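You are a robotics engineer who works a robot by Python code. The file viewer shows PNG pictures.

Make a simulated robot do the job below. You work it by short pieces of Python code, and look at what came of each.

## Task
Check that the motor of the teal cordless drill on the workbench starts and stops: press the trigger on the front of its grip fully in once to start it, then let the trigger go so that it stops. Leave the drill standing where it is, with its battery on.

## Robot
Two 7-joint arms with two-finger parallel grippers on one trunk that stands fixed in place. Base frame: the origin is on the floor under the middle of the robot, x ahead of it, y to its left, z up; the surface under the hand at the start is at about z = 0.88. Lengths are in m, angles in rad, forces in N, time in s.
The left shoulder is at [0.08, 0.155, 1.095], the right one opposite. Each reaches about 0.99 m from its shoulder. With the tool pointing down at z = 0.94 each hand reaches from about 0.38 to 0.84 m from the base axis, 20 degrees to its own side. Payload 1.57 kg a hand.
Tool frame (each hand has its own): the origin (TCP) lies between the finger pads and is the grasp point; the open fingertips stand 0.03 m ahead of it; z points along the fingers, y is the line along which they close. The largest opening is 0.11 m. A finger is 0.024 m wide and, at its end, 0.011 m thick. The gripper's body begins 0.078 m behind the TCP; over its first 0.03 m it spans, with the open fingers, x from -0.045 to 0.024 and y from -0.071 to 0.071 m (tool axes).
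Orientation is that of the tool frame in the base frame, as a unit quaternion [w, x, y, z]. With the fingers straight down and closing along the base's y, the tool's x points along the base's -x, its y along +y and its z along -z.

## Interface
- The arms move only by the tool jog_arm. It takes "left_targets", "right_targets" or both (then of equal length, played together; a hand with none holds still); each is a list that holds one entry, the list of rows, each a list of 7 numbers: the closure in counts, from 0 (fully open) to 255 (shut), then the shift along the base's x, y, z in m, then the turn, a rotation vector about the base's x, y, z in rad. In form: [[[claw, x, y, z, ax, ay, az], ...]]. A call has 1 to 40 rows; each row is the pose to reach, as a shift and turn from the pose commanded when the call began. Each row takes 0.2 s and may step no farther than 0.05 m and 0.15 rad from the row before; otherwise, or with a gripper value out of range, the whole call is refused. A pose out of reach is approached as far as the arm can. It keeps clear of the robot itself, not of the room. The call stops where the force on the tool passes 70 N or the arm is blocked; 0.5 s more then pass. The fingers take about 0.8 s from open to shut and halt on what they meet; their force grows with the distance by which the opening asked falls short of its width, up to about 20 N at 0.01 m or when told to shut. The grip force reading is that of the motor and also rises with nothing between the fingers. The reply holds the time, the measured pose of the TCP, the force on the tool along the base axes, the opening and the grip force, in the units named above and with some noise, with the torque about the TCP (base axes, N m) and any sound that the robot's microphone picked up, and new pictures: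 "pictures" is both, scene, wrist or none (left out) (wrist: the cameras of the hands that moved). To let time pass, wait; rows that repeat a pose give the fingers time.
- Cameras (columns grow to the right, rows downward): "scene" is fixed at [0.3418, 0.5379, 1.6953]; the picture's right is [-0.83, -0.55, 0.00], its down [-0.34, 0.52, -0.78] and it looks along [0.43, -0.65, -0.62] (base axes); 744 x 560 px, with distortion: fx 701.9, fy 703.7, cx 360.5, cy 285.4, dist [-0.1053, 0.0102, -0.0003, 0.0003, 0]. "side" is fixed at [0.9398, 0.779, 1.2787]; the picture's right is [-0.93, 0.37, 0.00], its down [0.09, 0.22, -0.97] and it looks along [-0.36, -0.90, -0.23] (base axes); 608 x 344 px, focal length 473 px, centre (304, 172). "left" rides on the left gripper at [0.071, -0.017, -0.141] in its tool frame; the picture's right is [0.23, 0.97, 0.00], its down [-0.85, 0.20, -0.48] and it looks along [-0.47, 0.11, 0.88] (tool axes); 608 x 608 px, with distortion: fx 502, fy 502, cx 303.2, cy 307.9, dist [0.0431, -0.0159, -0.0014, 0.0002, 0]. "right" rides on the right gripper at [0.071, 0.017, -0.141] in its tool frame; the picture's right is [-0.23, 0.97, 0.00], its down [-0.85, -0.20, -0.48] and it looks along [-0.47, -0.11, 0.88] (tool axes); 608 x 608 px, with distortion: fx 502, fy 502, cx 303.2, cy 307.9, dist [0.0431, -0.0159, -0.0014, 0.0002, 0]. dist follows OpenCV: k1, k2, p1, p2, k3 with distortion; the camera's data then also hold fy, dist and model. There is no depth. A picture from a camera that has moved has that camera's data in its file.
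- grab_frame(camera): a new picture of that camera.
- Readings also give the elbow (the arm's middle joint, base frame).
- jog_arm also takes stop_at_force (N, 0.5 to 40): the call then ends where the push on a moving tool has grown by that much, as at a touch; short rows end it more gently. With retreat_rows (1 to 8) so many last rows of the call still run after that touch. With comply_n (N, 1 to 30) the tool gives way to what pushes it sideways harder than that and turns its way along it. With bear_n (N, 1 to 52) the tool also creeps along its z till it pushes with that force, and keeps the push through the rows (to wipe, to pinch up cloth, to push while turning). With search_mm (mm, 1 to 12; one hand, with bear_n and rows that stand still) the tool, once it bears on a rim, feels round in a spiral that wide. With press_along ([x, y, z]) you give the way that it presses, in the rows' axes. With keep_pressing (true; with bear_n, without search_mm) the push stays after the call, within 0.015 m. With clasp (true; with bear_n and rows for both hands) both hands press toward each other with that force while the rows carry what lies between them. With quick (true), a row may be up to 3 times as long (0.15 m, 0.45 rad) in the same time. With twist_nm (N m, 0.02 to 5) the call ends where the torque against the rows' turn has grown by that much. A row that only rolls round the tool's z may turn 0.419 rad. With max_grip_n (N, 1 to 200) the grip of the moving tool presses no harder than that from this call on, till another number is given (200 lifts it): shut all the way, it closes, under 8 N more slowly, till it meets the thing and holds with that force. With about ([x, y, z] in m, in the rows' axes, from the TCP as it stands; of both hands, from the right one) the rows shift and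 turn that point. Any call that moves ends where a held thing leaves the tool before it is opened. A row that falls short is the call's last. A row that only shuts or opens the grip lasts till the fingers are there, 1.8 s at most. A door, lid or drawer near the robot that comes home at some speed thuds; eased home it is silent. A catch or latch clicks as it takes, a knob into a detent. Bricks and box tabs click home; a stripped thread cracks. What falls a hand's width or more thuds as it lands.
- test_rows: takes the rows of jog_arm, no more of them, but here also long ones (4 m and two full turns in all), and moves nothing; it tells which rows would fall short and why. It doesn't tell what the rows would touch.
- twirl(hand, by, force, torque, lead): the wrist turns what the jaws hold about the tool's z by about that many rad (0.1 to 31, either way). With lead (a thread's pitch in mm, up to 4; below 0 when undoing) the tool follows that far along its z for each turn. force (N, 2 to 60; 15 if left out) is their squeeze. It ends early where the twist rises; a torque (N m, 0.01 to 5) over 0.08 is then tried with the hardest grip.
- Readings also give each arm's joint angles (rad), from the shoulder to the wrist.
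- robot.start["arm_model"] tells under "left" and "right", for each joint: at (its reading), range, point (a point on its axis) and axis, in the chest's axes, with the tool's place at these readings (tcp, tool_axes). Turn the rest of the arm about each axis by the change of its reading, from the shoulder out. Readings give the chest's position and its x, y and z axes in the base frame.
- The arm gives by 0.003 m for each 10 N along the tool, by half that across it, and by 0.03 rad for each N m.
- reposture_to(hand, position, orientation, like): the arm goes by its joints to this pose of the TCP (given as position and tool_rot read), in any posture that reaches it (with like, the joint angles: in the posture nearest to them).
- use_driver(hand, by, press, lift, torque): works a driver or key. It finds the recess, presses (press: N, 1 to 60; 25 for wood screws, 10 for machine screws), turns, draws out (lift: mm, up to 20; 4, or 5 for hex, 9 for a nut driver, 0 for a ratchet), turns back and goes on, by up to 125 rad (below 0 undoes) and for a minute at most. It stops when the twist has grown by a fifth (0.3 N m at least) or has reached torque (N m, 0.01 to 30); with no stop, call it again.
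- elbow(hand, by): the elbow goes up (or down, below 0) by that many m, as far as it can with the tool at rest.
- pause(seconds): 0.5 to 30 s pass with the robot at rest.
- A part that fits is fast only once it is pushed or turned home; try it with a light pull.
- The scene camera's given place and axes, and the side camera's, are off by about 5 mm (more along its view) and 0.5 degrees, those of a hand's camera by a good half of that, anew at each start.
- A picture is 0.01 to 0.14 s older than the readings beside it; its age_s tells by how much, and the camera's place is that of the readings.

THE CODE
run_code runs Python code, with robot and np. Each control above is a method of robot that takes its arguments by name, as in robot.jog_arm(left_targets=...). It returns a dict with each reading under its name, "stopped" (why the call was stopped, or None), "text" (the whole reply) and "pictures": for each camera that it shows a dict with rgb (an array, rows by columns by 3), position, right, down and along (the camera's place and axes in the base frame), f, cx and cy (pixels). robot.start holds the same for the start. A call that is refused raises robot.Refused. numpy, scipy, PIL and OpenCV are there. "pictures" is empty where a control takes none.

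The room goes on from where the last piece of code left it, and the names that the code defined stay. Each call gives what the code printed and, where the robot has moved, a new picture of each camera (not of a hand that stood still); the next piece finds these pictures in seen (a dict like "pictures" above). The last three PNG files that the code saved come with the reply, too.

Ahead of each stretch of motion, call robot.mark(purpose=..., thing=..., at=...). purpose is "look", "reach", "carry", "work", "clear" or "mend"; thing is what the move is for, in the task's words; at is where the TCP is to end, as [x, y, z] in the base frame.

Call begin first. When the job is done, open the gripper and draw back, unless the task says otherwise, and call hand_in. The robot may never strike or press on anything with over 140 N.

Request:
begin()

```text
The code runs in /workdir/runs/start0.
time: 0.0
left_position: [0.4766, 0.2843, 1.19]
left_tool_rot: [-0.001, 0.0, 1.0, 0.001]
left_force: [-0.3, -0.1, 0.7]
left_moment: [0.02, -0.03, 0.0]
left_gripper_width: 0.11
left_finger_force: 0.2
left_joint angles: [0.175, 0.035, -0.012, 1.745, -0.161, 1.333, -0.15]
left_elbow: [0.1325, 0.2297, 1.48]
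right_position: [0.5485, -0.1998, 1.1586]
right_tool_rot: [-0.001, 0.0, 1.0, 0.0]
right_force: [0.5, -0.3, -1.1]
right_moment: [0.0, 0.0, 0.01]
right_gripper_width: 0.11
right_finger_force: 0.0
right_joint angles: [-0.091, 0.215, -0.096, 1.649, -0.147, 1.279, 0.038]
right_elbow: [0.2015, -0.2081, 1.4665]
chest position: [0.0838, 0.0, 1.0943]
chest axes: [[1.0, 0.0, -0.0027], [0.0, 1.0, -0.0002], [0.0027, 0.0002, 1.0]]
at 0 s; pictures: scene, right, left, side
```

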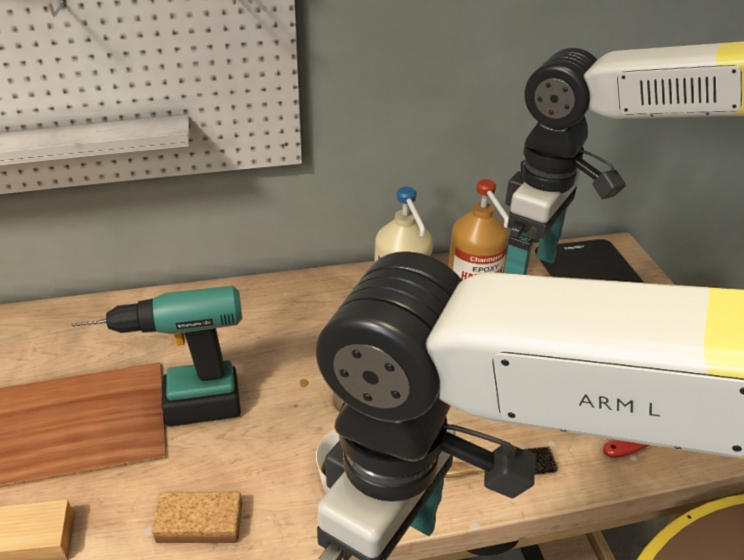

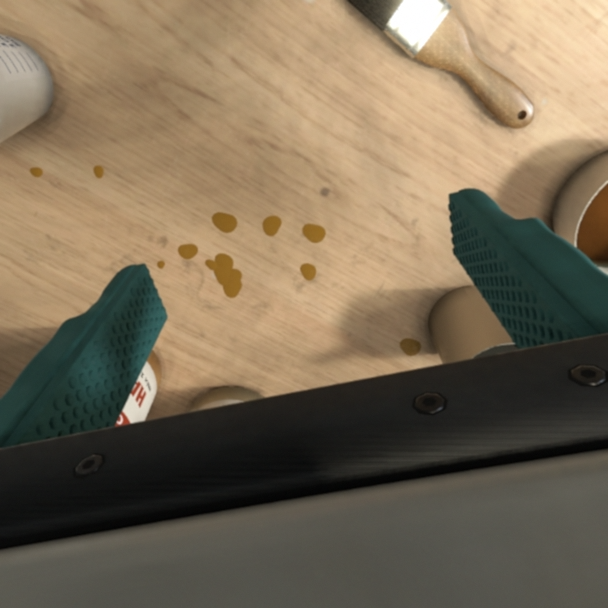

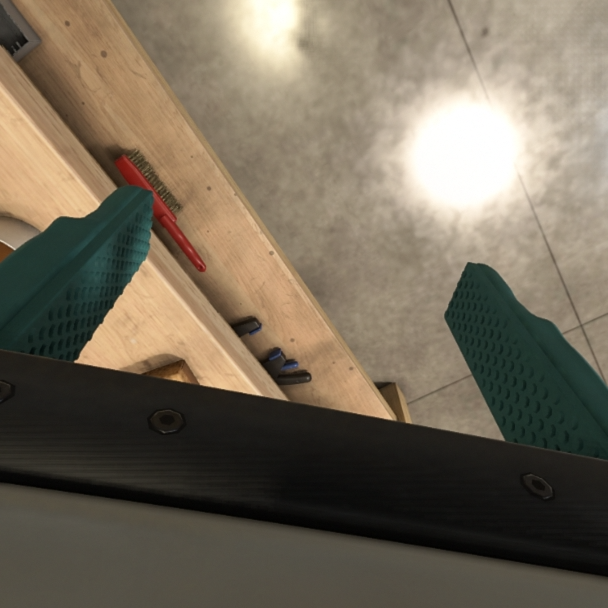

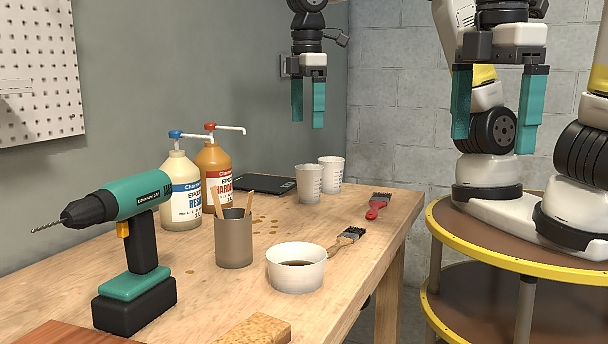

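```python
import cv2, numpy as np
from PIL import Image
print(robot.start.keys())
P=robot.start['pictures']
for k,v in P.items():
    print(k,{a:b for a,b in v.items() if a!='rgb'})
def crop(img,x0,y0,x1,y1,s,name,grid=10):
    c=img[y0:y1,x0:x1]
    c=cv2.resize(c,None,fx=s,fy=s,interpolation=cv2.INTER_CUBIC).copy()
    for x in range((x0//grid+1)*grid,x1,grid):
        X=int((x-x0+0.5)*s)
        cv2.line(c,(X,0),(X,8),(255,255,0),1)
        if x%(grid*2)==0: cv2.putText(c,str(x),(X-12,22),cv2.FONT_HERSHEY_SIMPLEX,0.4,(255,255,0),1)
    for y in range((y0//grid+1)*grid,y1,grid):
        Y=int((y-y0+0.5)*s)
        cv2.line(c,(0,Y),(8,Y),(255,255,0),1)
        if y%(grid*2)==0: cv2.putText(c,str(y),(10,Y+4),cv2.FONT_HERSHEY_SIMPLEX,0.4,(255,255,0),1)
    Image.fromarray(c).save(name)
crop(P['scene']['rgb'],60,270,270,440,5,'a.png')
crop(P['side']['rgb'],20,155,200,344,5,'b.png')
print(robot.start['arm_model'])
```

```text
dict_keys(['stopped', 'text', 'time', 'left_position', 'left_tool_rot', 'left_force', 'left_moment', 'left_gripper_width', 'left_finger_force', 'left_joint angles', 'left_elbow', 'right_position', 'right_tool_rot', 'right_force', 'right_moment', 'right_gripper_width', 'right_finger_force', 'right_joint angles', 'right_elbow', 'chest position', 'chest axes', 'pictures', 'arm_model'])
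scene {'position': array([0.3418, 0.5379, 1.6953]), 'right': array([-0.8335, -0.5525,  0.    ]), 'down': array([-0.3424,  0.5165, -0.7849]), 'along': array([ 0.4336, -0.6542, -0.6197]), 'f': 701.9, 'cx': 360.5, 'cy': 285.4, 'fy': 703.7, 'dist': array([-0.1053,  0.0102, -0.0003,  0.0003,  0.    ]), 'model': 'radial', 'age_s': 0.091}
right {'position': array([ 0.4794, -0.1836,  1.3001]), 'right': array([2.285e-01, 9.735e-01, 1.000e-04]), 'down': array([ 0.8558, -0.2008,  0.4769]), 'along': array([ 0.4642, -0.1089, -0.879 ]), 'f': 502.0, 'cx': 303.2, 'cy': 307.9, 'fy': 502.0, 'dist': array([ 0.0431, -0.0159, -0.0014,  0.0002,  0.    ]), 'model': 'radial', 'age_s': 0.035}
left {'position': array([0.4067, 0.2679, 1.3318]), 'right': array([-2.265e-01,  9.740e-01,  1.000e-04]), 'down': array([0.8562, 0.1991, 0.4767]), 'along': array([ 0.4643,  0.1081, -0.879 ]), 'f': 502.0, 'cx': 303.2, 'cy': 307.9, 'fy': 502.0, 'dist': array([ 0.0431, -0.0159, -0.0014,  0.0002,  0.    ]), 'model': 'radial', 'age_s': 0.045}
side {'position': array([0.9398, 0.779 , 1.2787]), 'right': array([-0.9292,  0.3696,  0.    ]), 'down': array([ 0.0867,  0.218 , -0.9721]), 'along': array([-0.3593, -0.9033, -0.2346]), 'f': 472.6, 'cx': 304.0, 'cy': 172.0, 'age_s': 0.083}
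{'left': {'at': [0.17471, 0.03438, -0.01152, 1.74603, -0.16109, 1.33256, -0.15045], 'range': [[-2.25147, 2.25147], [-1.46608, 2.05949], [-2.56563, 2.56563], [0.03491, 2.56563], [-2.86234, 2.86234], [-2.00713, 2.00713], [-3.00197, 3.00197]], 'point': [[-0.0025, 0.1309, -0.1477], [-0.0029, 0.1548, 0.0004], [0.0007, 0.1742, 0.1163], [0.0472, 0.2263, 0.3846], [0.162, 0.25, 0.3958], [0.3895, 0.2844, 0.341], [0.3898, 0.2845, 0.271]], 'axis': [[-0.0027, 0.1591, 0.9872], [-0.1733, 0.9722, -0.1572], [-0.0313, -0.165, -0.9858], [-0.1847, 0.9703, -0.1565], [-0.9618, -0.1457, 0.2318], [-0.1499, 0.9887, -0.0005], [-0.0043, -0.0001, 1.0]], 'slides': [False, False, False, False, False, False, False], 'tcp': [0.3905, 0.2845, 0.098], 'tool_axes': [[-1.0, 0.0, -0.0043], [0.0, 1.0, 0.0001], [0.0043, 0.0001, -1.0]]}, 'right': {'at': [-0.09058, 0.21485, -0.09547, 1.64899, -0.14573, 1.2795, 0.0391], 'range': [[-2.25147, 2.25147], [-1.46608, 2.05949], [-2.56563, 2.56563], [0.03491, 2.56563], [-2.86234, 2.86234], [-2.00713, 2.00713], [-3.00197, 3.00197]], 'point': [[-0.0025, -0.1313, -0.1478], [-0.0029, -0.1552, 0.0003], [0.0217, -0.1713, 0.1142], [0.117, -0.2078, 0.372], [0.2346, -0.2088, 0.3771], [0.4613, -0.1999, 0.3101], [0.4616, -0.1999, 0.2401]], 'axis': [[0.0027, 0.1595, -0.9872], [-0.0908, 0.9832, 0.1586], [0.2097, -0.1368, 0.9681], [0.0025, 0.9902, 0.1394], [0.9584, 0.0374, -0.283], [-0.039, 0.9992, 0.0], [0.0044, 0.0002, -1.0]], 'slides': [False, False, False, False, False, False, False], 'tcp': [0.4624, -0.1999, 0.0671], 'tool_axes': [[-1.0, 0.0001, -0.0044], [0.0001, 1.0, 0.0002], [0.0044, 0.0002, -1.0]]}}
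at 0 s; pictures: a.png, b.png
```

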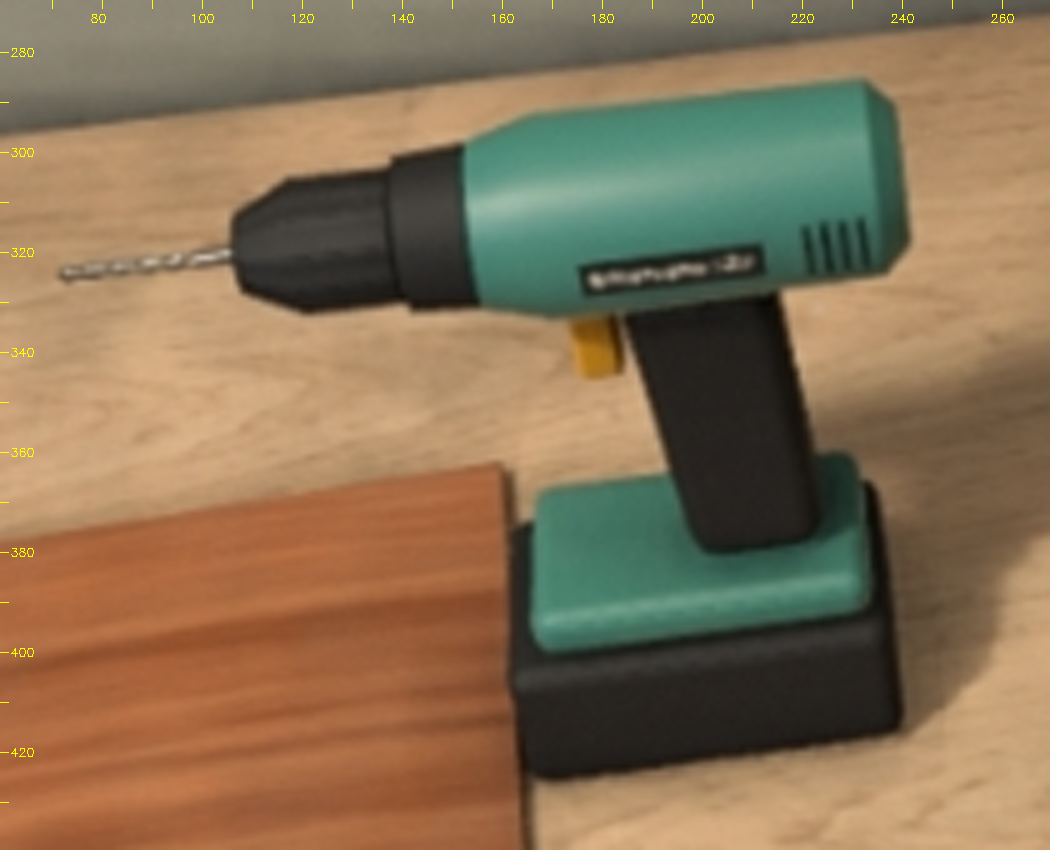

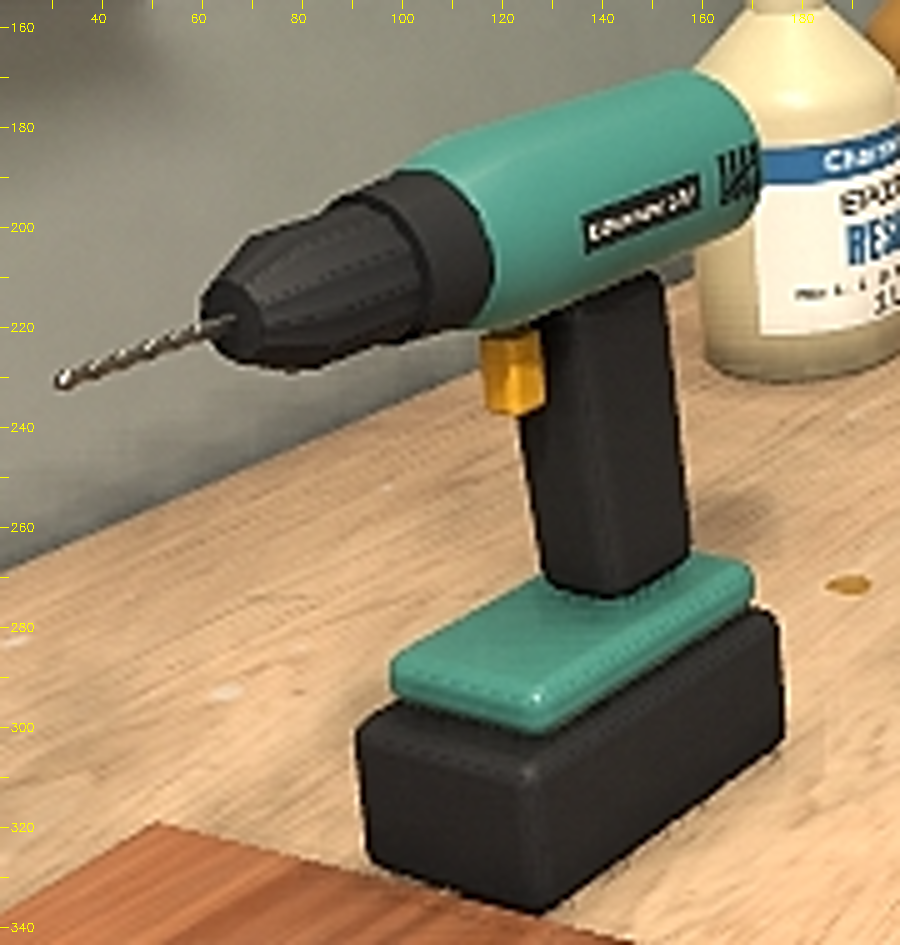

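```python
def ray(c,u,v):
    fy=c.get('fy',c['f'])
    K=np.array([[c['f'],0,c['cx']],[0,fy,c['cy']],[0,0,1]])
    d=np.array(c.get('dist',np.zeros(5)),float)
    n=cv2.undistortPoints(np.array([[[u,v]]],float),K,d)[0,0]
    r=n[0]*np.array(c['right'])+n[1]*np.array(c['down'])+np.array(c['along'])
    return np.array(c['position']),r/np.linalg.norm(r)
def proj(c,p):
    p=np.atleast_2d(p)-c['position']
    q=np.stack([p@c['right'],p@c['down'],p@c['along']],1)
    fy=c.get('fy',c['f'])
    K=np.array([[c['f'],0,c['cx']],[0,fy,c['cy']],[0,0,1]])
    d=np.array(c.get('dist',np.zeros(5)),float)
    return cv2.projectPoints(q,np.zeros(3),np.zeros(3),K,d)[0][:,0]
def tri(*rs):
    A=np.zeros((3,3));b=np.zeros(3)
    for o,r in rs:
        M=np.eye(3)-np.outer(r,r);A+=M;b+=M@o
    p=np.linalg.solve(A,b)
    return p,[round(float(np.linalg.norm(np.cross(p-o,r))),4) for o,r in rs]
def onz(c,u,v,z):
    o,r=ray(c,u,v);return o+r*(z-o[2])/r[2]
S,D=P['scene'],P['side']
np.set_printoptions(precision=4,suppress=True)
pts={'bit tip':((71.5,324.5),(31.5,230.5)),
'chuck front':((106.5,320),(66,218.5)),
'trig bottom front near':((176.5,344.7),(123,237.5)),
'trig bottom rear near':((184,344),(128.5,235.5)),
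'batt front near bottom':((166,425.5),(127.5,337)),
'batt rear near bottom':((240,415),(176.5,302.5)),
'batt front near top':((164,405),(125.5,308.5)),
'teal front near top':((168,394),(126.5,294.5)),
'grip front near bot':((201,379.5),(142,274)),
'grip rear near bot':((222.5,376.5),(157.5,266)),
'label front':((176,326),(136.5,202)),
'label rear':((212,321.5),(159,193)),
'board corner':((160,362.5),(51,319)),
'spot':((304,383),(189,271.5)),
'blue pump':((406.5,193),(175,133)),
'red pump':((486,185),(210,125)),
}
T={}
for k,(a,b) in pts.items():
    p,e=tri(ray(S,*a),ray(D,*b));T[k]=p;print(k,p,e)
```

```text
bit tip [1.044  0.1765 1.0834] [0.0011, 0.0011]
chuck front [1.0104 0.1439 1.0836] [0.0015, 0.0015]
trig bottom front near [0.9466 0.0882 1.0286] [0.0016, 0.0016]
trig bottom rear near [0.9391 0.0811 1.0281] [0.0018, 0.0018]
batt front near bottom [0.9532 0.1345 0.8974] [0.0022, 0.0022]
batt rear near bottom [0.8766 0.0561 0.8953] [0.0026, 0.0026]
batt front near top [0.952  0.1294 0.9387] [0.0018, 0.0018]
teal front near top [0.9491 0.12   0.9551] [0.0019, 0.0019]
grip front near bot [0.9248 0.0759 0.9619] [0.0013, 0.0013]
grip rear near bot [0.9011 0.0551 0.9628] [0.0023, 0.0023]
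label front [0.9244 0.0989 1.0824] [0.0014, 0.0014]
label rear [0.8907 0.0657 1.0828] [0.0011, 0.0011]
board corner [1.0577 0.0454 0.8986] [0.0012, 0.0012]
spot [ 0.8394 -0.0528  0.8937] [0.0008, 0.0008]
blue pump [ 0.8191 -0.3162  1.1135] [0.0003, 0.0003]
red pump [ 0.7223 -0.4086  1.115 ] [0.0004, 0.0004]
at 0 s; pictures: none, as the robot has not moved
```

```python
from scipy.spatial.transform import Rotation as Rot, Slerp
def q2R(q): return Rot.from_quat([q[1],q[2],q[3],q[0]])
yaw=np.radians(44.8)
F=np.array([np.cos(yaw),np.sin(yaw),0]);N=np.array([-np.sin(yaw),np.cos(yaw),0]);Z=np.array([0,0,1.])
B=np.stack([F,N,Z])
for k,p in T.items(): print(k,B@p)
for nm,c,uv,z in [('cork',S,(198,505),0.92),('cup base',D,(234,262),0.893),('bowl base',D,(296,283),0.893),('pine',S,(60,505),0.93)]:
    print(nm,onz(c,*uv,z))
def toolR(t):
    a=-N*np.cos(t)-Z*np.sin(t); y=F; x=np.cross(y,a)
    return Rot.from_matrix(np.stack([x,y,a],1))
Rg=toolR(np.radians(10));print(Rg.as_matrix())
G=B.T@np.array([0.711,-0.613,1.035]);print(G)
a=Rg.as_matrix()[:,2]
p0=np.array(robot.start['left_position']);R0=q2R(robot.start['left_tool_rot'])
pre=G-0.10*a
rv=(Rg*R0.inv()).as_rotvec();print(rv,np.linalg.norm(rv),pre)
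n=16
rows=[[0,*((pre-p0)*s),*(rv*s)] for s in np.linspace(0,1,n+1)[1:]]
rows+=[[0,*(pre+a*d-p0),*rv] for d in (0.04,0.08,0.11)]
r=robot.test_rows(left_targets=[[list(map(float,x)) for x in rows]]);print(r['text'])
```

```text
bit tip [ 0.8651 -0.6104  1.0834]
chuck front [ 0.8184 -0.6098  1.0836]
trig bottom front near [ 0.7339 -0.6044  1.0286]
trig bottom rear near [ 0.7235 -0.6042  1.0281]
batt front near bottom [ 0.7711 -0.5762  0.8974]
batt rear near bottom [ 0.6615 -0.5778  0.8953]
batt front near top [ 0.7667 -0.579   0.9387]
teal front near top [ 0.7581 -0.5836  0.9551]
grip front near bot [ 0.7097 -0.5978  0.9619]
grip rear near bot [ 0.6783 -0.5959  0.9628]
label front [ 0.7256 -0.5812  1.0824]
label rear [ 0.6783 -0.581   1.0828]
board corner [ 0.7825 -0.7131  0.8986]
spot [ 0.5585 -0.6289  0.8937]
blue pump [ 0.3584 -0.8015  1.1135]
red pump [ 0.2246 -0.7988  1.115 ]
cork [0.8069 0.2165 0.92  ]
cup base [ 0.7513 -0.0632  0.893 ]
bowl base [0.6705 0.0638 0.893 ]
pine [0.9484 0.3242 0.93  ]
[[-0.1224  0.7096  0.6939]
 [ 0.1232  0.7046 -0.6988]
 [-0.9848 -0.     -0.1736]]
[0.9364 0.066  1.035 ]
[-0.5511 -1.3196 -0.6549] 1.5728540221171334 [0.8671 0.1359 1.0524]
every row is in reach
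at 0 s; pictures: scene, side
```

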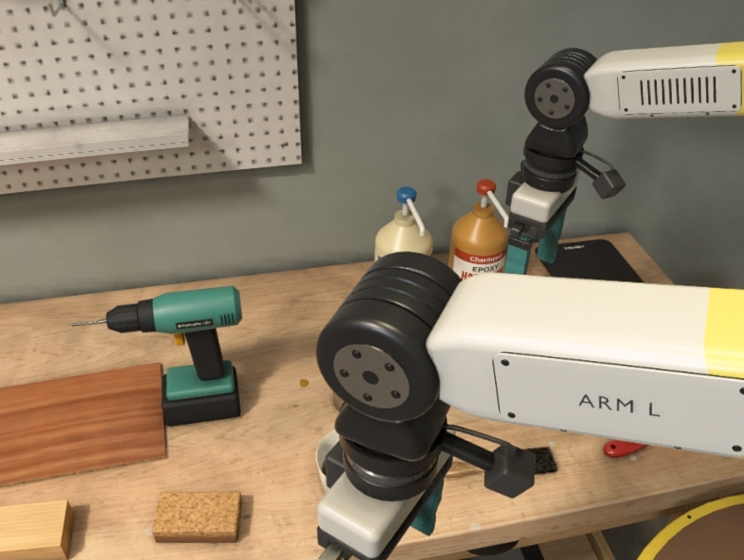

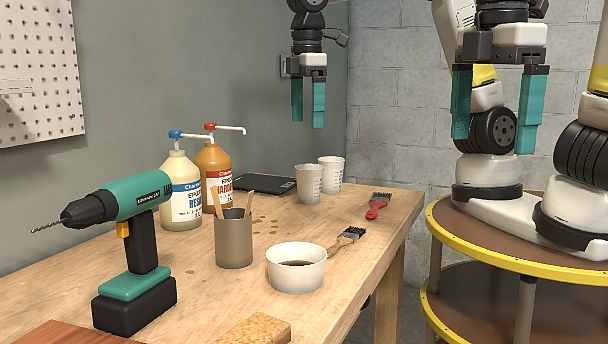

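```python
def overlay(c,pts,box,s,name,lines=[]):
    x0,y0,x1,y1=box
    im=cv2.resize(c['rgb'][y0:y1,x0:x1],None,fx=s,fy=s,interpolation=cv2.INTER_CUBIC).copy()
    def px(p):
        u=proj(c,np.array(p,float))[0];return (int(round((u[0]-x0+.5)*s)),int(round((u[1]-y0+.5)*s)))
    for p in pts: cv2.circle(im,px(p),2,(255,0,0),-1)
    for l in lines:
        for p,q in zip(l[:-1],l[1:]): cv2.line(im,px(p),px(q),(255,0,255),1)
    Image.fromarray(im).save(name)
def tips(p,R,w):
    out=[]
    for sy in(-1,1):
        out.append([p+R.apply([sx*0.012,sy*(w/2+t),0.03]) for sx,t in[(-1,0),(1,0),(1,.011),(-1,.011),(-1,0)]])
    return out
pr=np.array(robot.start['right_position']);Rr=q2R(robot.start['right_tool_rot'])
L=tips(p0,R0,0.11)+tips(pr,Rr,0.11)
overlay(D,[],(270,40,570,180),4,'a.png',L)
overlay(S,[],(300,200,620,560),3,'b.png',L)
overlay(P['left'],[],(0,100,608,500),2,'c.png',L[:2])
```

```text
at 0 s; pictures: a.png, b.png, c.png
```

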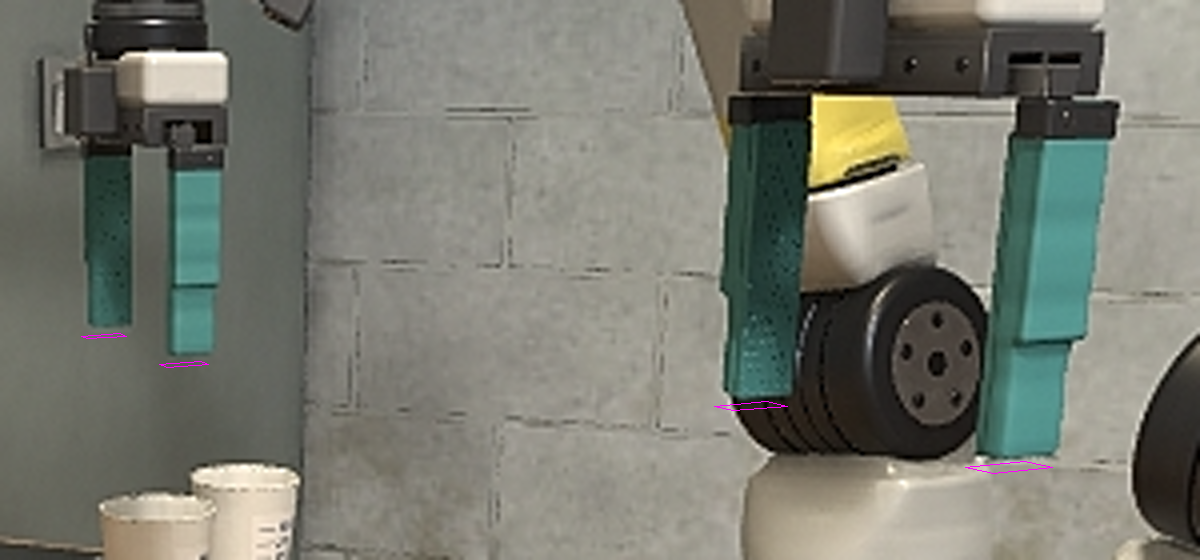

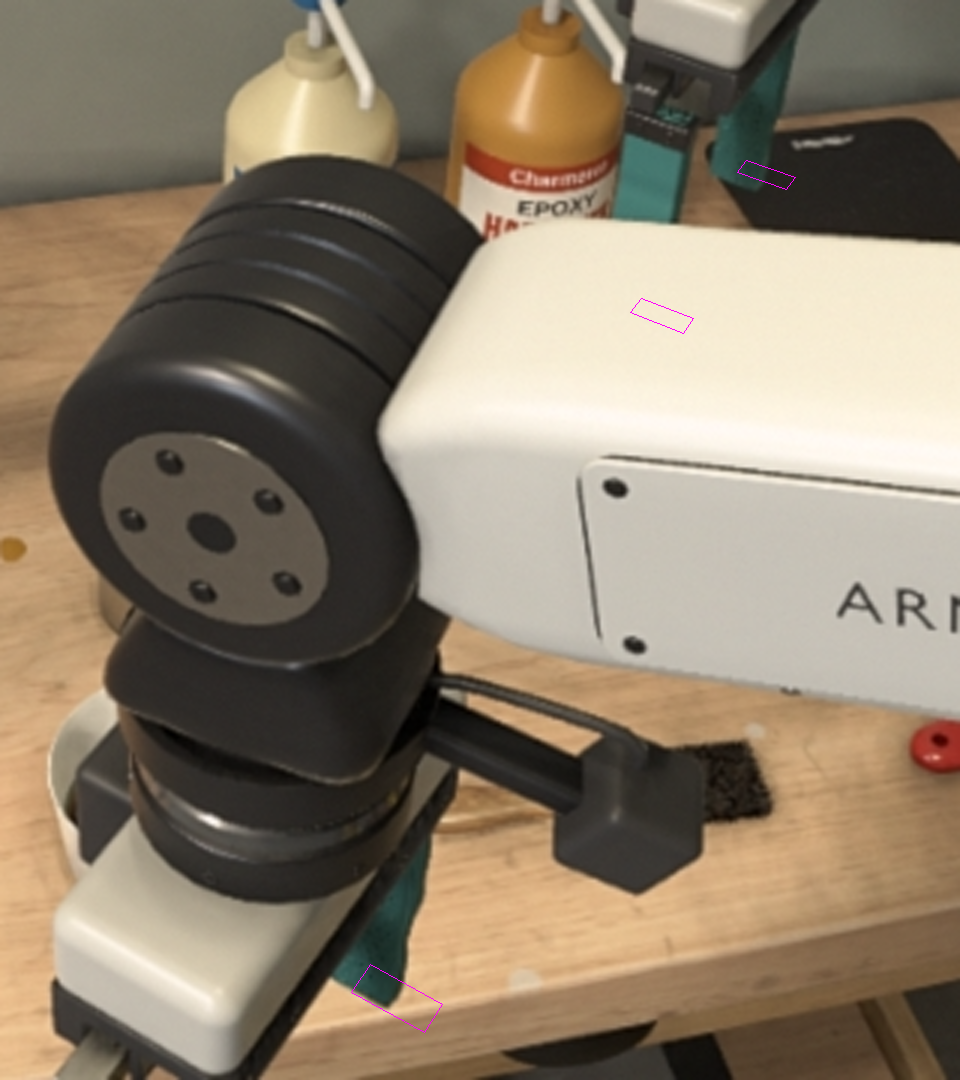

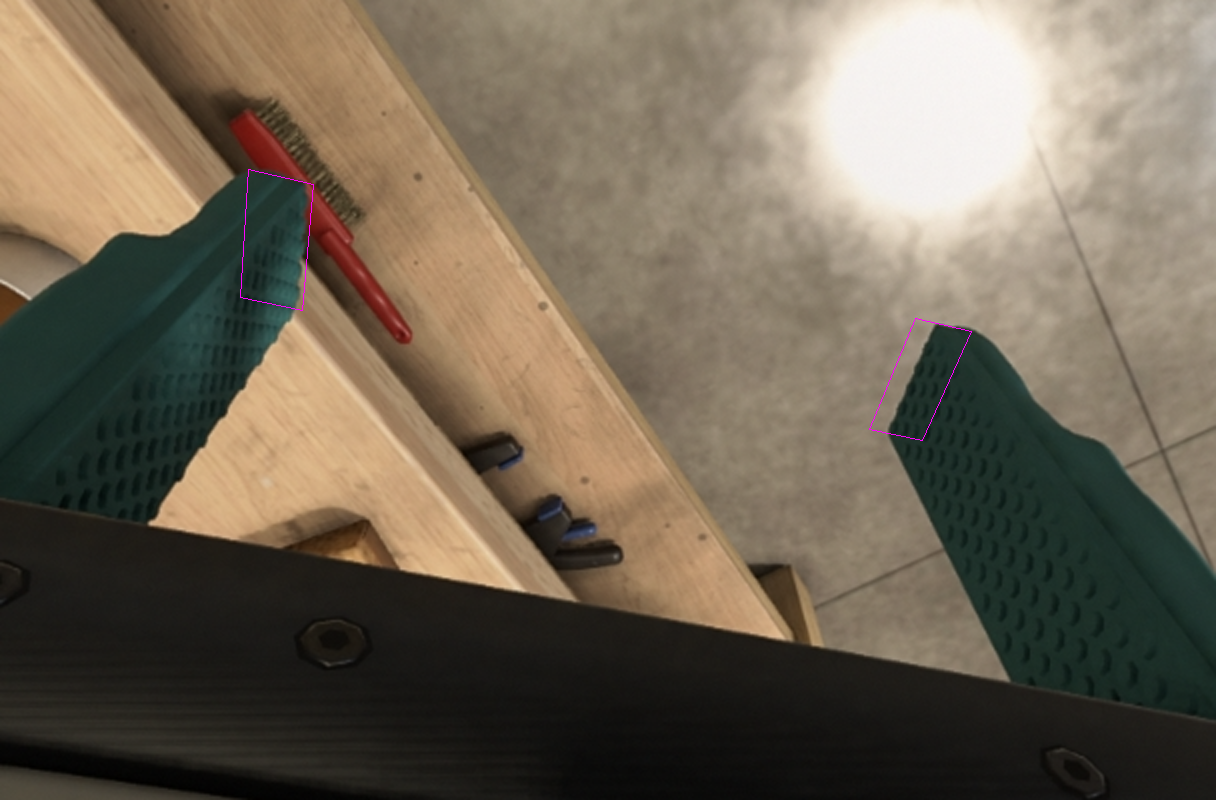

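```python
def shifted(c,du,dv):
    # rotate camera so that predicted pixels move by (du,dv)
    c=dict(c); M=np.stack([c['right'],c['down'],c['along']],1)
    M=M@Rot.from_rotvec([dv/c['f'],-du/c['f'],0]).as_matrix()
    c['right'],c['down'],c['along']=M.T; return c
S2=shifted(S,-9.5,-0.5);D2=shifted(D,1.6,-2.6)
print(proj(S,pr),proj(S2,pr),proj(D,pr),proj(D2,pr))
for k,(u,v) in pts.items():
    p,e=tri(ray(S2,*u),ray(D2,*v));T[k]=p;print(k,B@p,e)
```

```text
[[541.7598 261.8003]] [[531.8543 261.3669]] [[304.8221 113.4008]] [[306.4232 110.7583]]
bit tip [ 0.8566 -0.6245  1.0726] [0.0018, 0.0018]
chuck front [ 0.8091 -0.6234  1.073 ] [0.0012, 0.0012]
trig bottom front near [ 0.7228 -0.6181  1.0164] [0.0007, 0.0007]
trig bottom rear near [ 0.7123 -0.6178  1.0159] [0.0006, 0.0006]
batt front near bottom [ 0.7599 -0.591   0.8804] [0.0003, 0.0003]
batt rear near bottom [ 0.6482 -0.5919  0.8787] [0.0008, 0.0008]
batt front near top [ 0.7557 -0.5933  0.9234] [0.0002, 0.0002]
teal front near top [ 0.747  -0.5978  0.9404] [0.0001, 0.0001]
grip front near bot [ 0.6977 -0.612   0.9475] [0.0008, 0.0008]
grip rear near bot [ 0.6657 -0.6098  0.9485] [0.0002, 0.0002]
label front [ 0.715  -0.5933  1.0722] [0.0009, 0.0009]
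label rear [ 0.6669 -0.5929  1.0726] [0.0011, 0.0011]
board corner [ 0.7708 -0.7333  0.8799] [0.0016, 0.0016]
spot [ 0.5425 -0.6445  0.8765] [0.0013, 0.0013]
blue pump [ 0.3377 -0.8214  1.1013] [0.0023, 0.0023]
red pump [ 0.1995 -0.8198  1.1022] [0.0019, 0.0019]
at 0 s; pictures: none, as the robot has not moved
```

```python
G=B.T@np.array([0.699,-0.6245,1.023])
pre=G-0.09*a
n=17
ss=np.linspace(0,1,n+1)[1:]; ss=0.5-0.5*np.cos(np.pi*ss)
rows=[[0,*((pre-p0)*s),*(rv*s)] for s in ss]
rows=[list(map(float,x)) for x in rows]
print(robot.test_rows(left_targets=[rows])['text'])
robot.mark(purpose="reach",thing="trigger of the teal cordless drill",at=[float(x) for x in pre])
r=robot.jog_arm(left_targets=[rows],pictures="both")
print(r['text']); cmd=pre.copy()
```

```text
every row is in reach
time: 4.5
left_position: [0.8715, 0.1131, 1.0391]
left_tool_rot: [0.595, 0.294, 0.706, -0.248]
left_force: [-1.1, 0.4, -0.3]
left_moment: [0.03, 0.0, 0.01]
left_gripper_width: 0.11
left_finger_force: 0.0
left_joint angles: [0.668, 1.133, 0.885, 1.323, 1.021, 0.442, -2.206]
left_elbow: [0.3838, 0.381, 1.2055]
right_position: [0.5487, -0.1994, 1.1584]
right_tool_rot: [-0.001, 0.0, 1.0, 0.0]
right_force: [0.2, 0.0, -0.2]
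right_moment: [-0.01, 0.01, 0.01]
right_gripper_width: 0.11
right_finger_force: 0.1
right_joint angles: [-0.091, 0.213, -0.096, 1.651, -0.147, 1.279, 0.04]
right_elbow: [0.1999, -0.2089, 1.4656]
left joints allow a turn about the tool's z of: [2.269, -5.236]
chest position: [0.083, -0.0, 1.0944]
chest axes: [[1.0, 0.0, -0.0035], [0.0, 1.0, -0.0005], [0.0035, 0.0005, 1.0]]
at 5 s; pictures: scene, left, side
```

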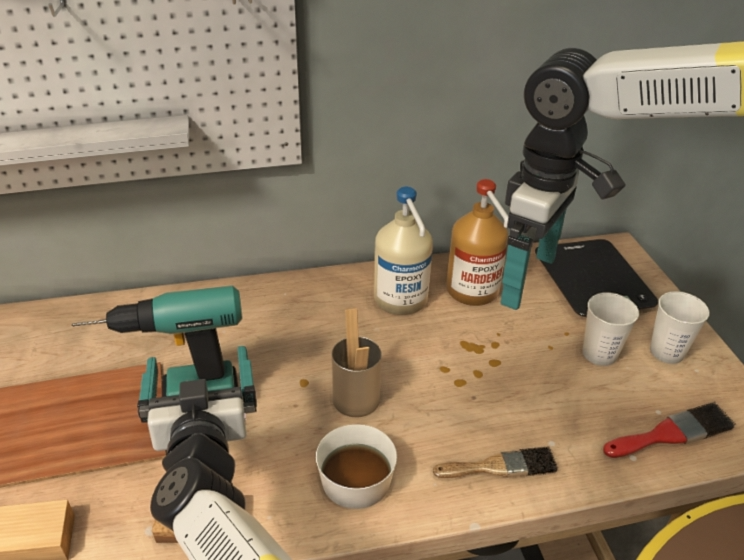

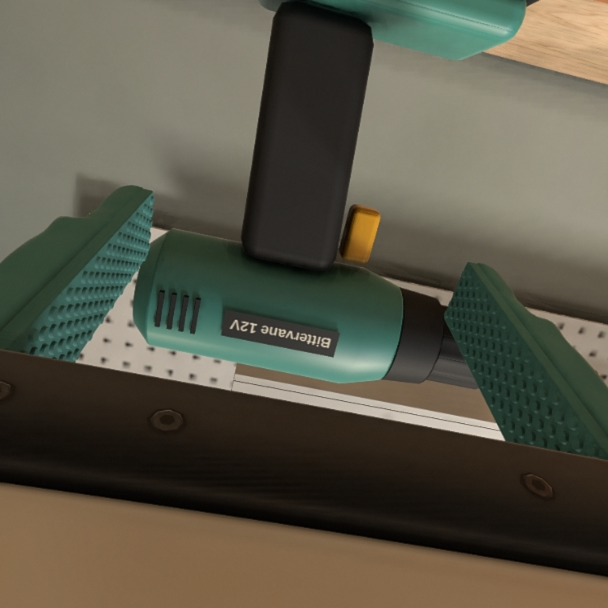

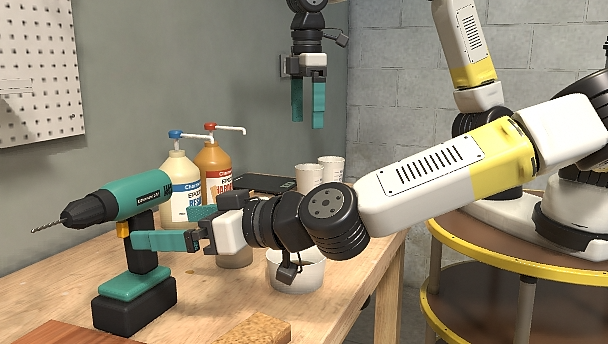

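```python
C=seen['left'];Sn=seen['scene'];Dn=seen['side']
p1=np.array(r['left_position']);R1=q2R(r['left_tool_rot'])
print(B@p1,B@pre,(R1*Rg.inv()).as_rotvec(),B@C['position'])
def rect(c,n,f0,f1,z0,z1,s,name):
    fs=np.arange(f0,f1,1/s);zs=np.arange(z1,z0,-1/s)
    ff,zz=np.meshgrid(fs,zs)
    p=np.stack([ff.ravel(),np.full(ff.size,n),zz.ravel()],1)@B
    u=proj(c,p).reshape(*ff.shape,2).astype(np.float32)
    im=cv2.remap(c['rgb'],u[...,0],u[...,1],cv2.INTER_CUBIC)
    im=(255*(im/255.)**0.7).astype(np.uint8)
    for f in np.arange(np.ceil(f0*100)/100,f1,0.01):
        X=int(round((f-f0)*s));cv2.line(im,(X,0),(X,im.shape[0]),(0,255,255),1) if round(f*100)%2==0 else cv2.line(im,(X,0),(X,12),(0,255,255),1)
        cv2.putText(im,'%.2f'%f,(X+2,22),0,0.4,(255,255,0),1)
    for z in np.arange(np.ceil(z0*100)/100,z1,0.01):
        Y=int(round((z1-z)*s));cv2.line(im,(0,Y),(im.shape[1] if round(z*100)%2==0 else 12,Y),(0,255,255),1)
        cv2.putText(im,'%.2f'%z,(2,Y-2),0,0.4,(255,255,0),1)
    Image.fromarray(im).save(name)
rect(C,-0.619,0.63,0.78,0.94,1.10,6000,'a.png')
crop((255*(C['rgb']/255.)**0.7).astype(np.uint8),200,150,420,370,4,'b.png')
Dn2=shifted(Dn,1.6,-2.6);Sn2=shifted(Sn,-9.5,-0.5)
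overlay(Dn2,[],(100,180,250,280),7,'c.png',tips(p1,R1,0.11))
```

```text
[ 0.6981 -0.5338  1.0391] [ 0.699  -0.5359  1.0386] [-0.0034 -0.0029 -0.0006] [ 0.6807 -0.383   0.9946]
at 5 s; pictures: a.png, b.png, c.png
```

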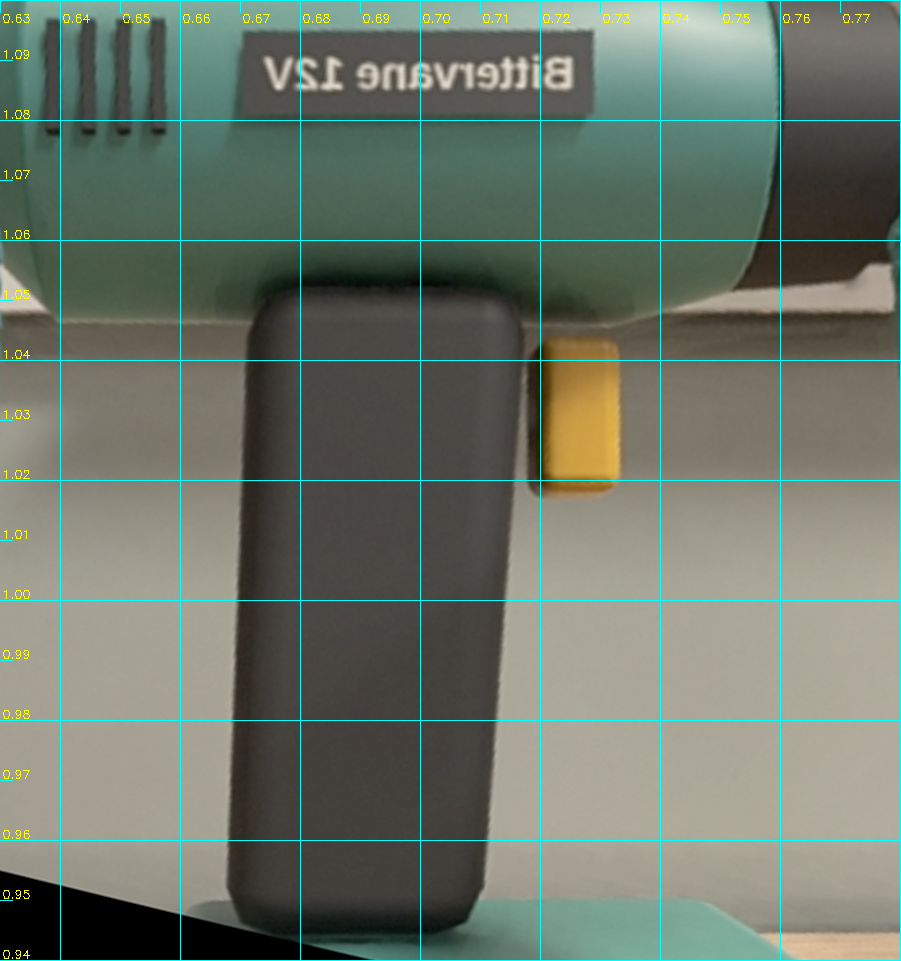

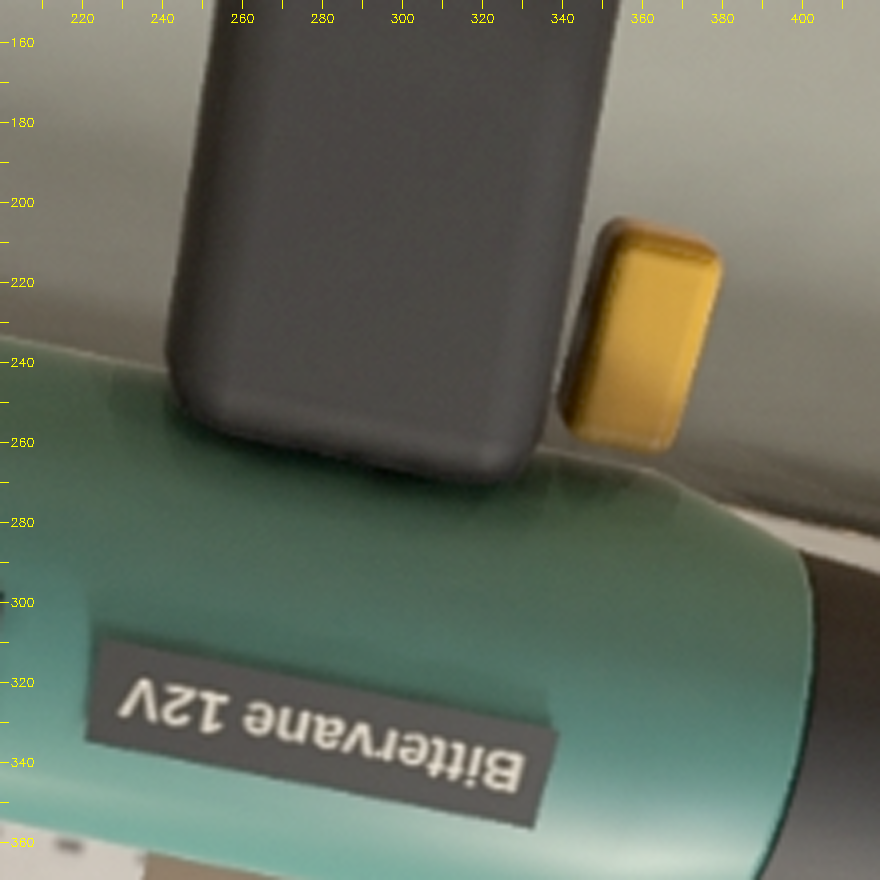

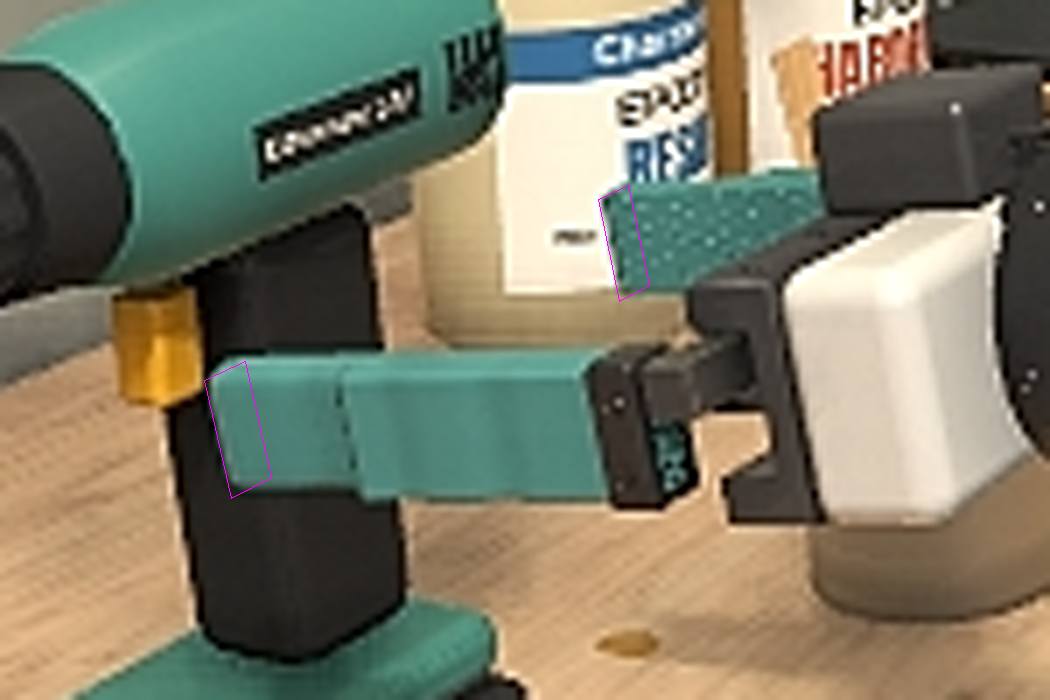

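```python
crop((255*(C['rgb']/255.)**0.7).astype(np.uint8),110,170,190,270,8,'a.png')
crop((255*(C['rgb']/255.)**0.7).astype(np.uint8),420,245,500,345,8,'b.png')
for sy in(-1,1):
    for sx in(1,-1):
        print(sy,sx,proj(C,p1+R1.apply([sx*0.012,sy*0.055,0.03])))
C2=shifted(C,4.7,0)
for k,h,d in[('lab ft',(333,356.5),(136.2,198)),('lab fb',(339,332),(137,205.5)),('lab rt',(221,334.5),(158.8,189)),('lab rb',(225,308),(159.5,196.5)),('trig fb',(378,215),(123,236.5))]:
    p,e=tri(ray(C2,*h),ray(D2,*d));print(k,B@p,e)
```

```text
-1 1 [[157.7758 190.3588]]
-1 -1 [[151.9823 253.9535]]
1 1 [[459.7356 257.5331]]
1 -1 [[436.6154 313.2358]]
lab ft [ 0.7207 -0.588   1.0816] [0.0005, 0.0005]
lab fb [ 0.7204 -0.5883  1.07  ] [0.0002, 0.0002]
lab rt [ 0.6704 -0.5898  1.0819] [0.001, 0.001]
lab rb [ 0.6698 -0.5902  1.0696] [0.0008, 0.0008]
trig fb [ 0.7282 -0.6133  1.0205] [0.0008, 0.0008]
at 5 s; pictures: a.png, b.png
```

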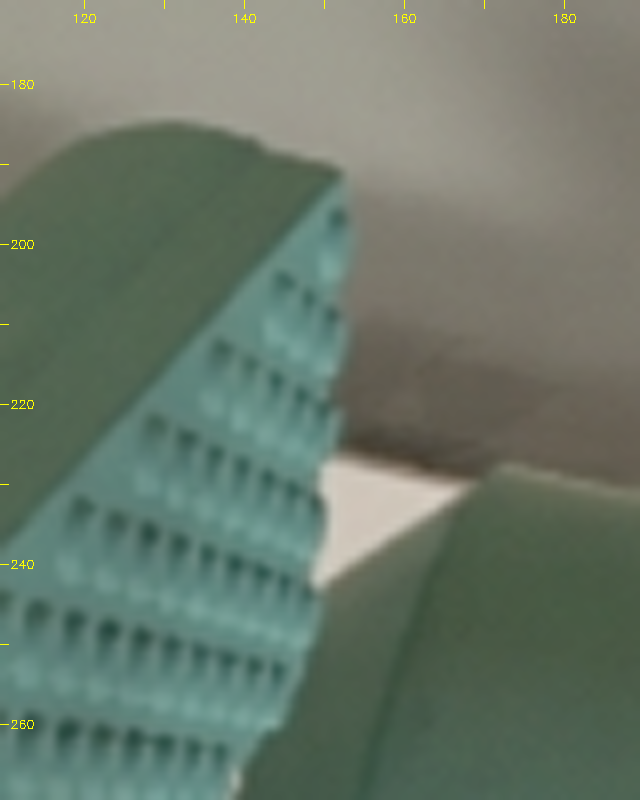

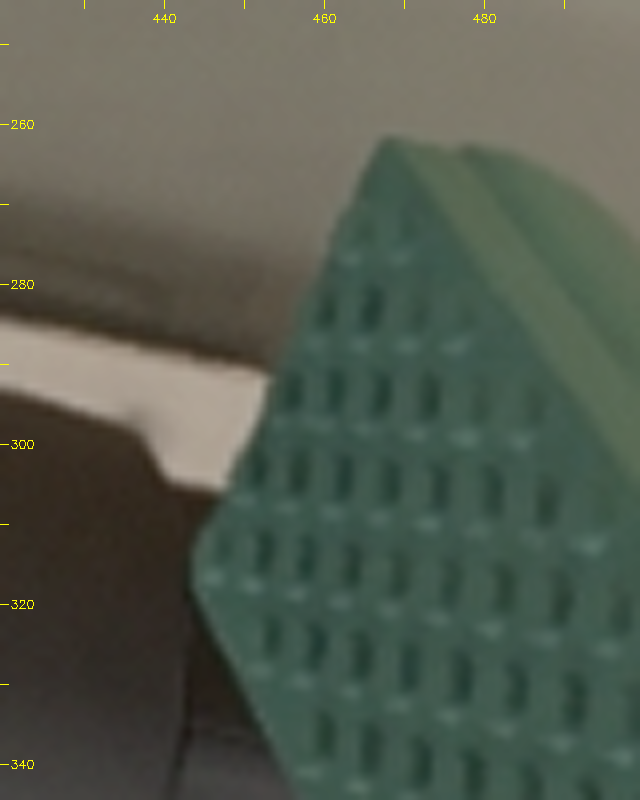

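```python
C2=shifted(C,1.1,2.1)
G=B.T@np.array([0.7005,-0.623,1.0265])
n=6
ss=np.linspace(0,1,n+1)[1:]; ss=0.5-0.5*np.cos(np.pi*ss)
rows=[[float(round(58*s)),*map(float,(G-cmd)*s),0.,0.,0.] for s in ss]
robot.mark(purpose="reach",thing="trigger of the teal cordless drill",at=[float(x) for x in G])
r=robot.jog_arm(left_targets=[rows],pictures="both")
print(r['text']); cmd=G.copy()
print(B@np.array(r['left_position']))
```

```text
time: 6.9
left_position: [0.9353, 0.052, 1.0276]
left_tool_rot: [0.594, 0.294, 0.707, -0.248]
left_force: [0.2, 0.0, -0.3]
left_moment: [0.04, -0.01, 0.03]
left_gripper_width: 0.0847
left_finger_force: 0.1
left_joint angles: [0.422, 1.237, 0.768, 1.005, 0.951, 0.478, -2.039]
left_elbow: [0.4367, 0.3015, 1.1764]
right_position: [0.5487, -0.1997, 1.1584]
right_tool_rot: [-0.001, 0.0, 1.0, 0.0]
right_force: [0.3, 0.3, -0.2]
right_moment: [-0.02, 0.0, 0.0]
right_gripper_width: 0.11
right_finger_force: 0.0
right_joint angles: [-0.091, 0.213, -0.096, 1.651, -0.147, 1.279, 0.04]
right_elbow: [0.1999, -0.2089, 1.4656]
left joints allow a turn about the tool's z of: [2.094, -5.061]
chest position: [0.0832, -0.0003, 1.0944]
chest axes: [[1.0, -0.0001, -0.0038], [0.0001, 1.0, -0.0002], [0.0038, 0.0002, 1.0]]
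[ 0.7003 -0.6221  1.0276]
at 7 s; pictures: scene, left, side
```

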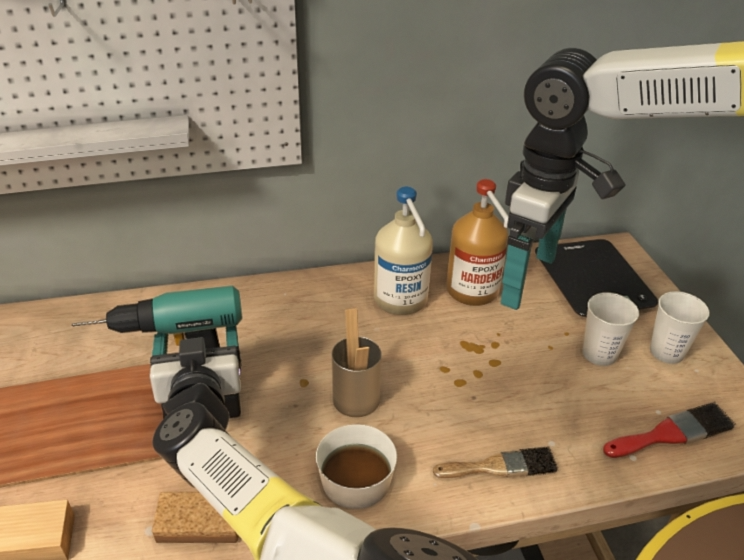

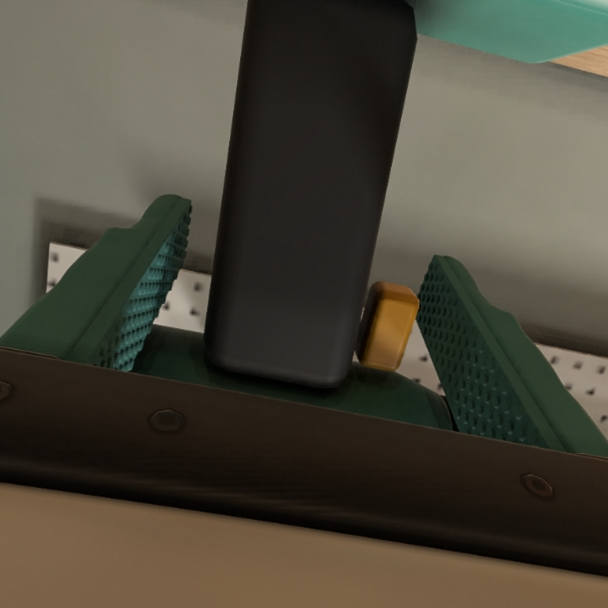

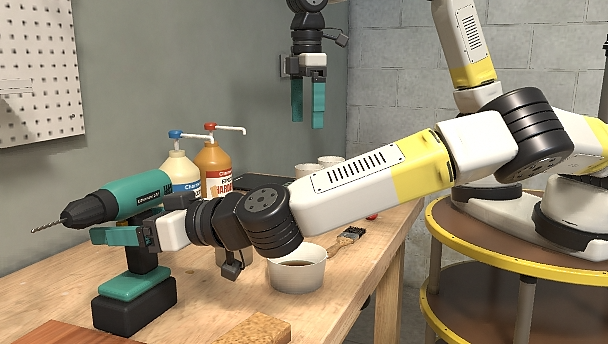

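```python
Cb=shifted(seen['left'],1.1,2.1)
p2=np.array(r['left_position']);R2=q2R(r['left_tool_rot'])
rect(Cb,-0.615,0.645,0.76,0.98,1.06,8000,'a.png')
crop((255*(Cb['rgb']/255.)**0.6).astype(np.uint8),160,180,480,410,3,'b.png',grid=10)
for sy in(-1,1):
    for sx in(1,-1):
        print(sy,sx,proj(Cb,p2+R2.apply([sx*0.012,sy*0.0847/2,0.03])))
for k,h,d in[('trig front near bottom',(379.5,215),(419,298)),('trig rear near bottom',(357,208),(383,289)),('trig front near top',(367,261),(399,369)),('grip rear top',(241,238),(204,340))]:
    p,e=tri(ray(C2,*h),ray(Cb,*d));print(k,B@p,e)
```

```text
-1 1 [[194.8499 201.0087]]
-1 -1 [[186.791  263.5152]]
1 1 [[427.3364 252.6525]]
1 -1 [[405.9991 309.1485]]
trig front near bottom [ 0.7296 -0.6069  1.0173] [0.0004, 0.0004]
trig rear near bottom [ 0.7187 -0.6061  1.0166] [0.0002, 0.0002]
trig front near top [ 0.7286 -0.602   1.0378] [0.0004, 0.0004]
grip rear top [ 0.6722 -0.6012  1.0399] [0.0008, 0.0008]
at 7 s; pictures: a.png, b.png
```

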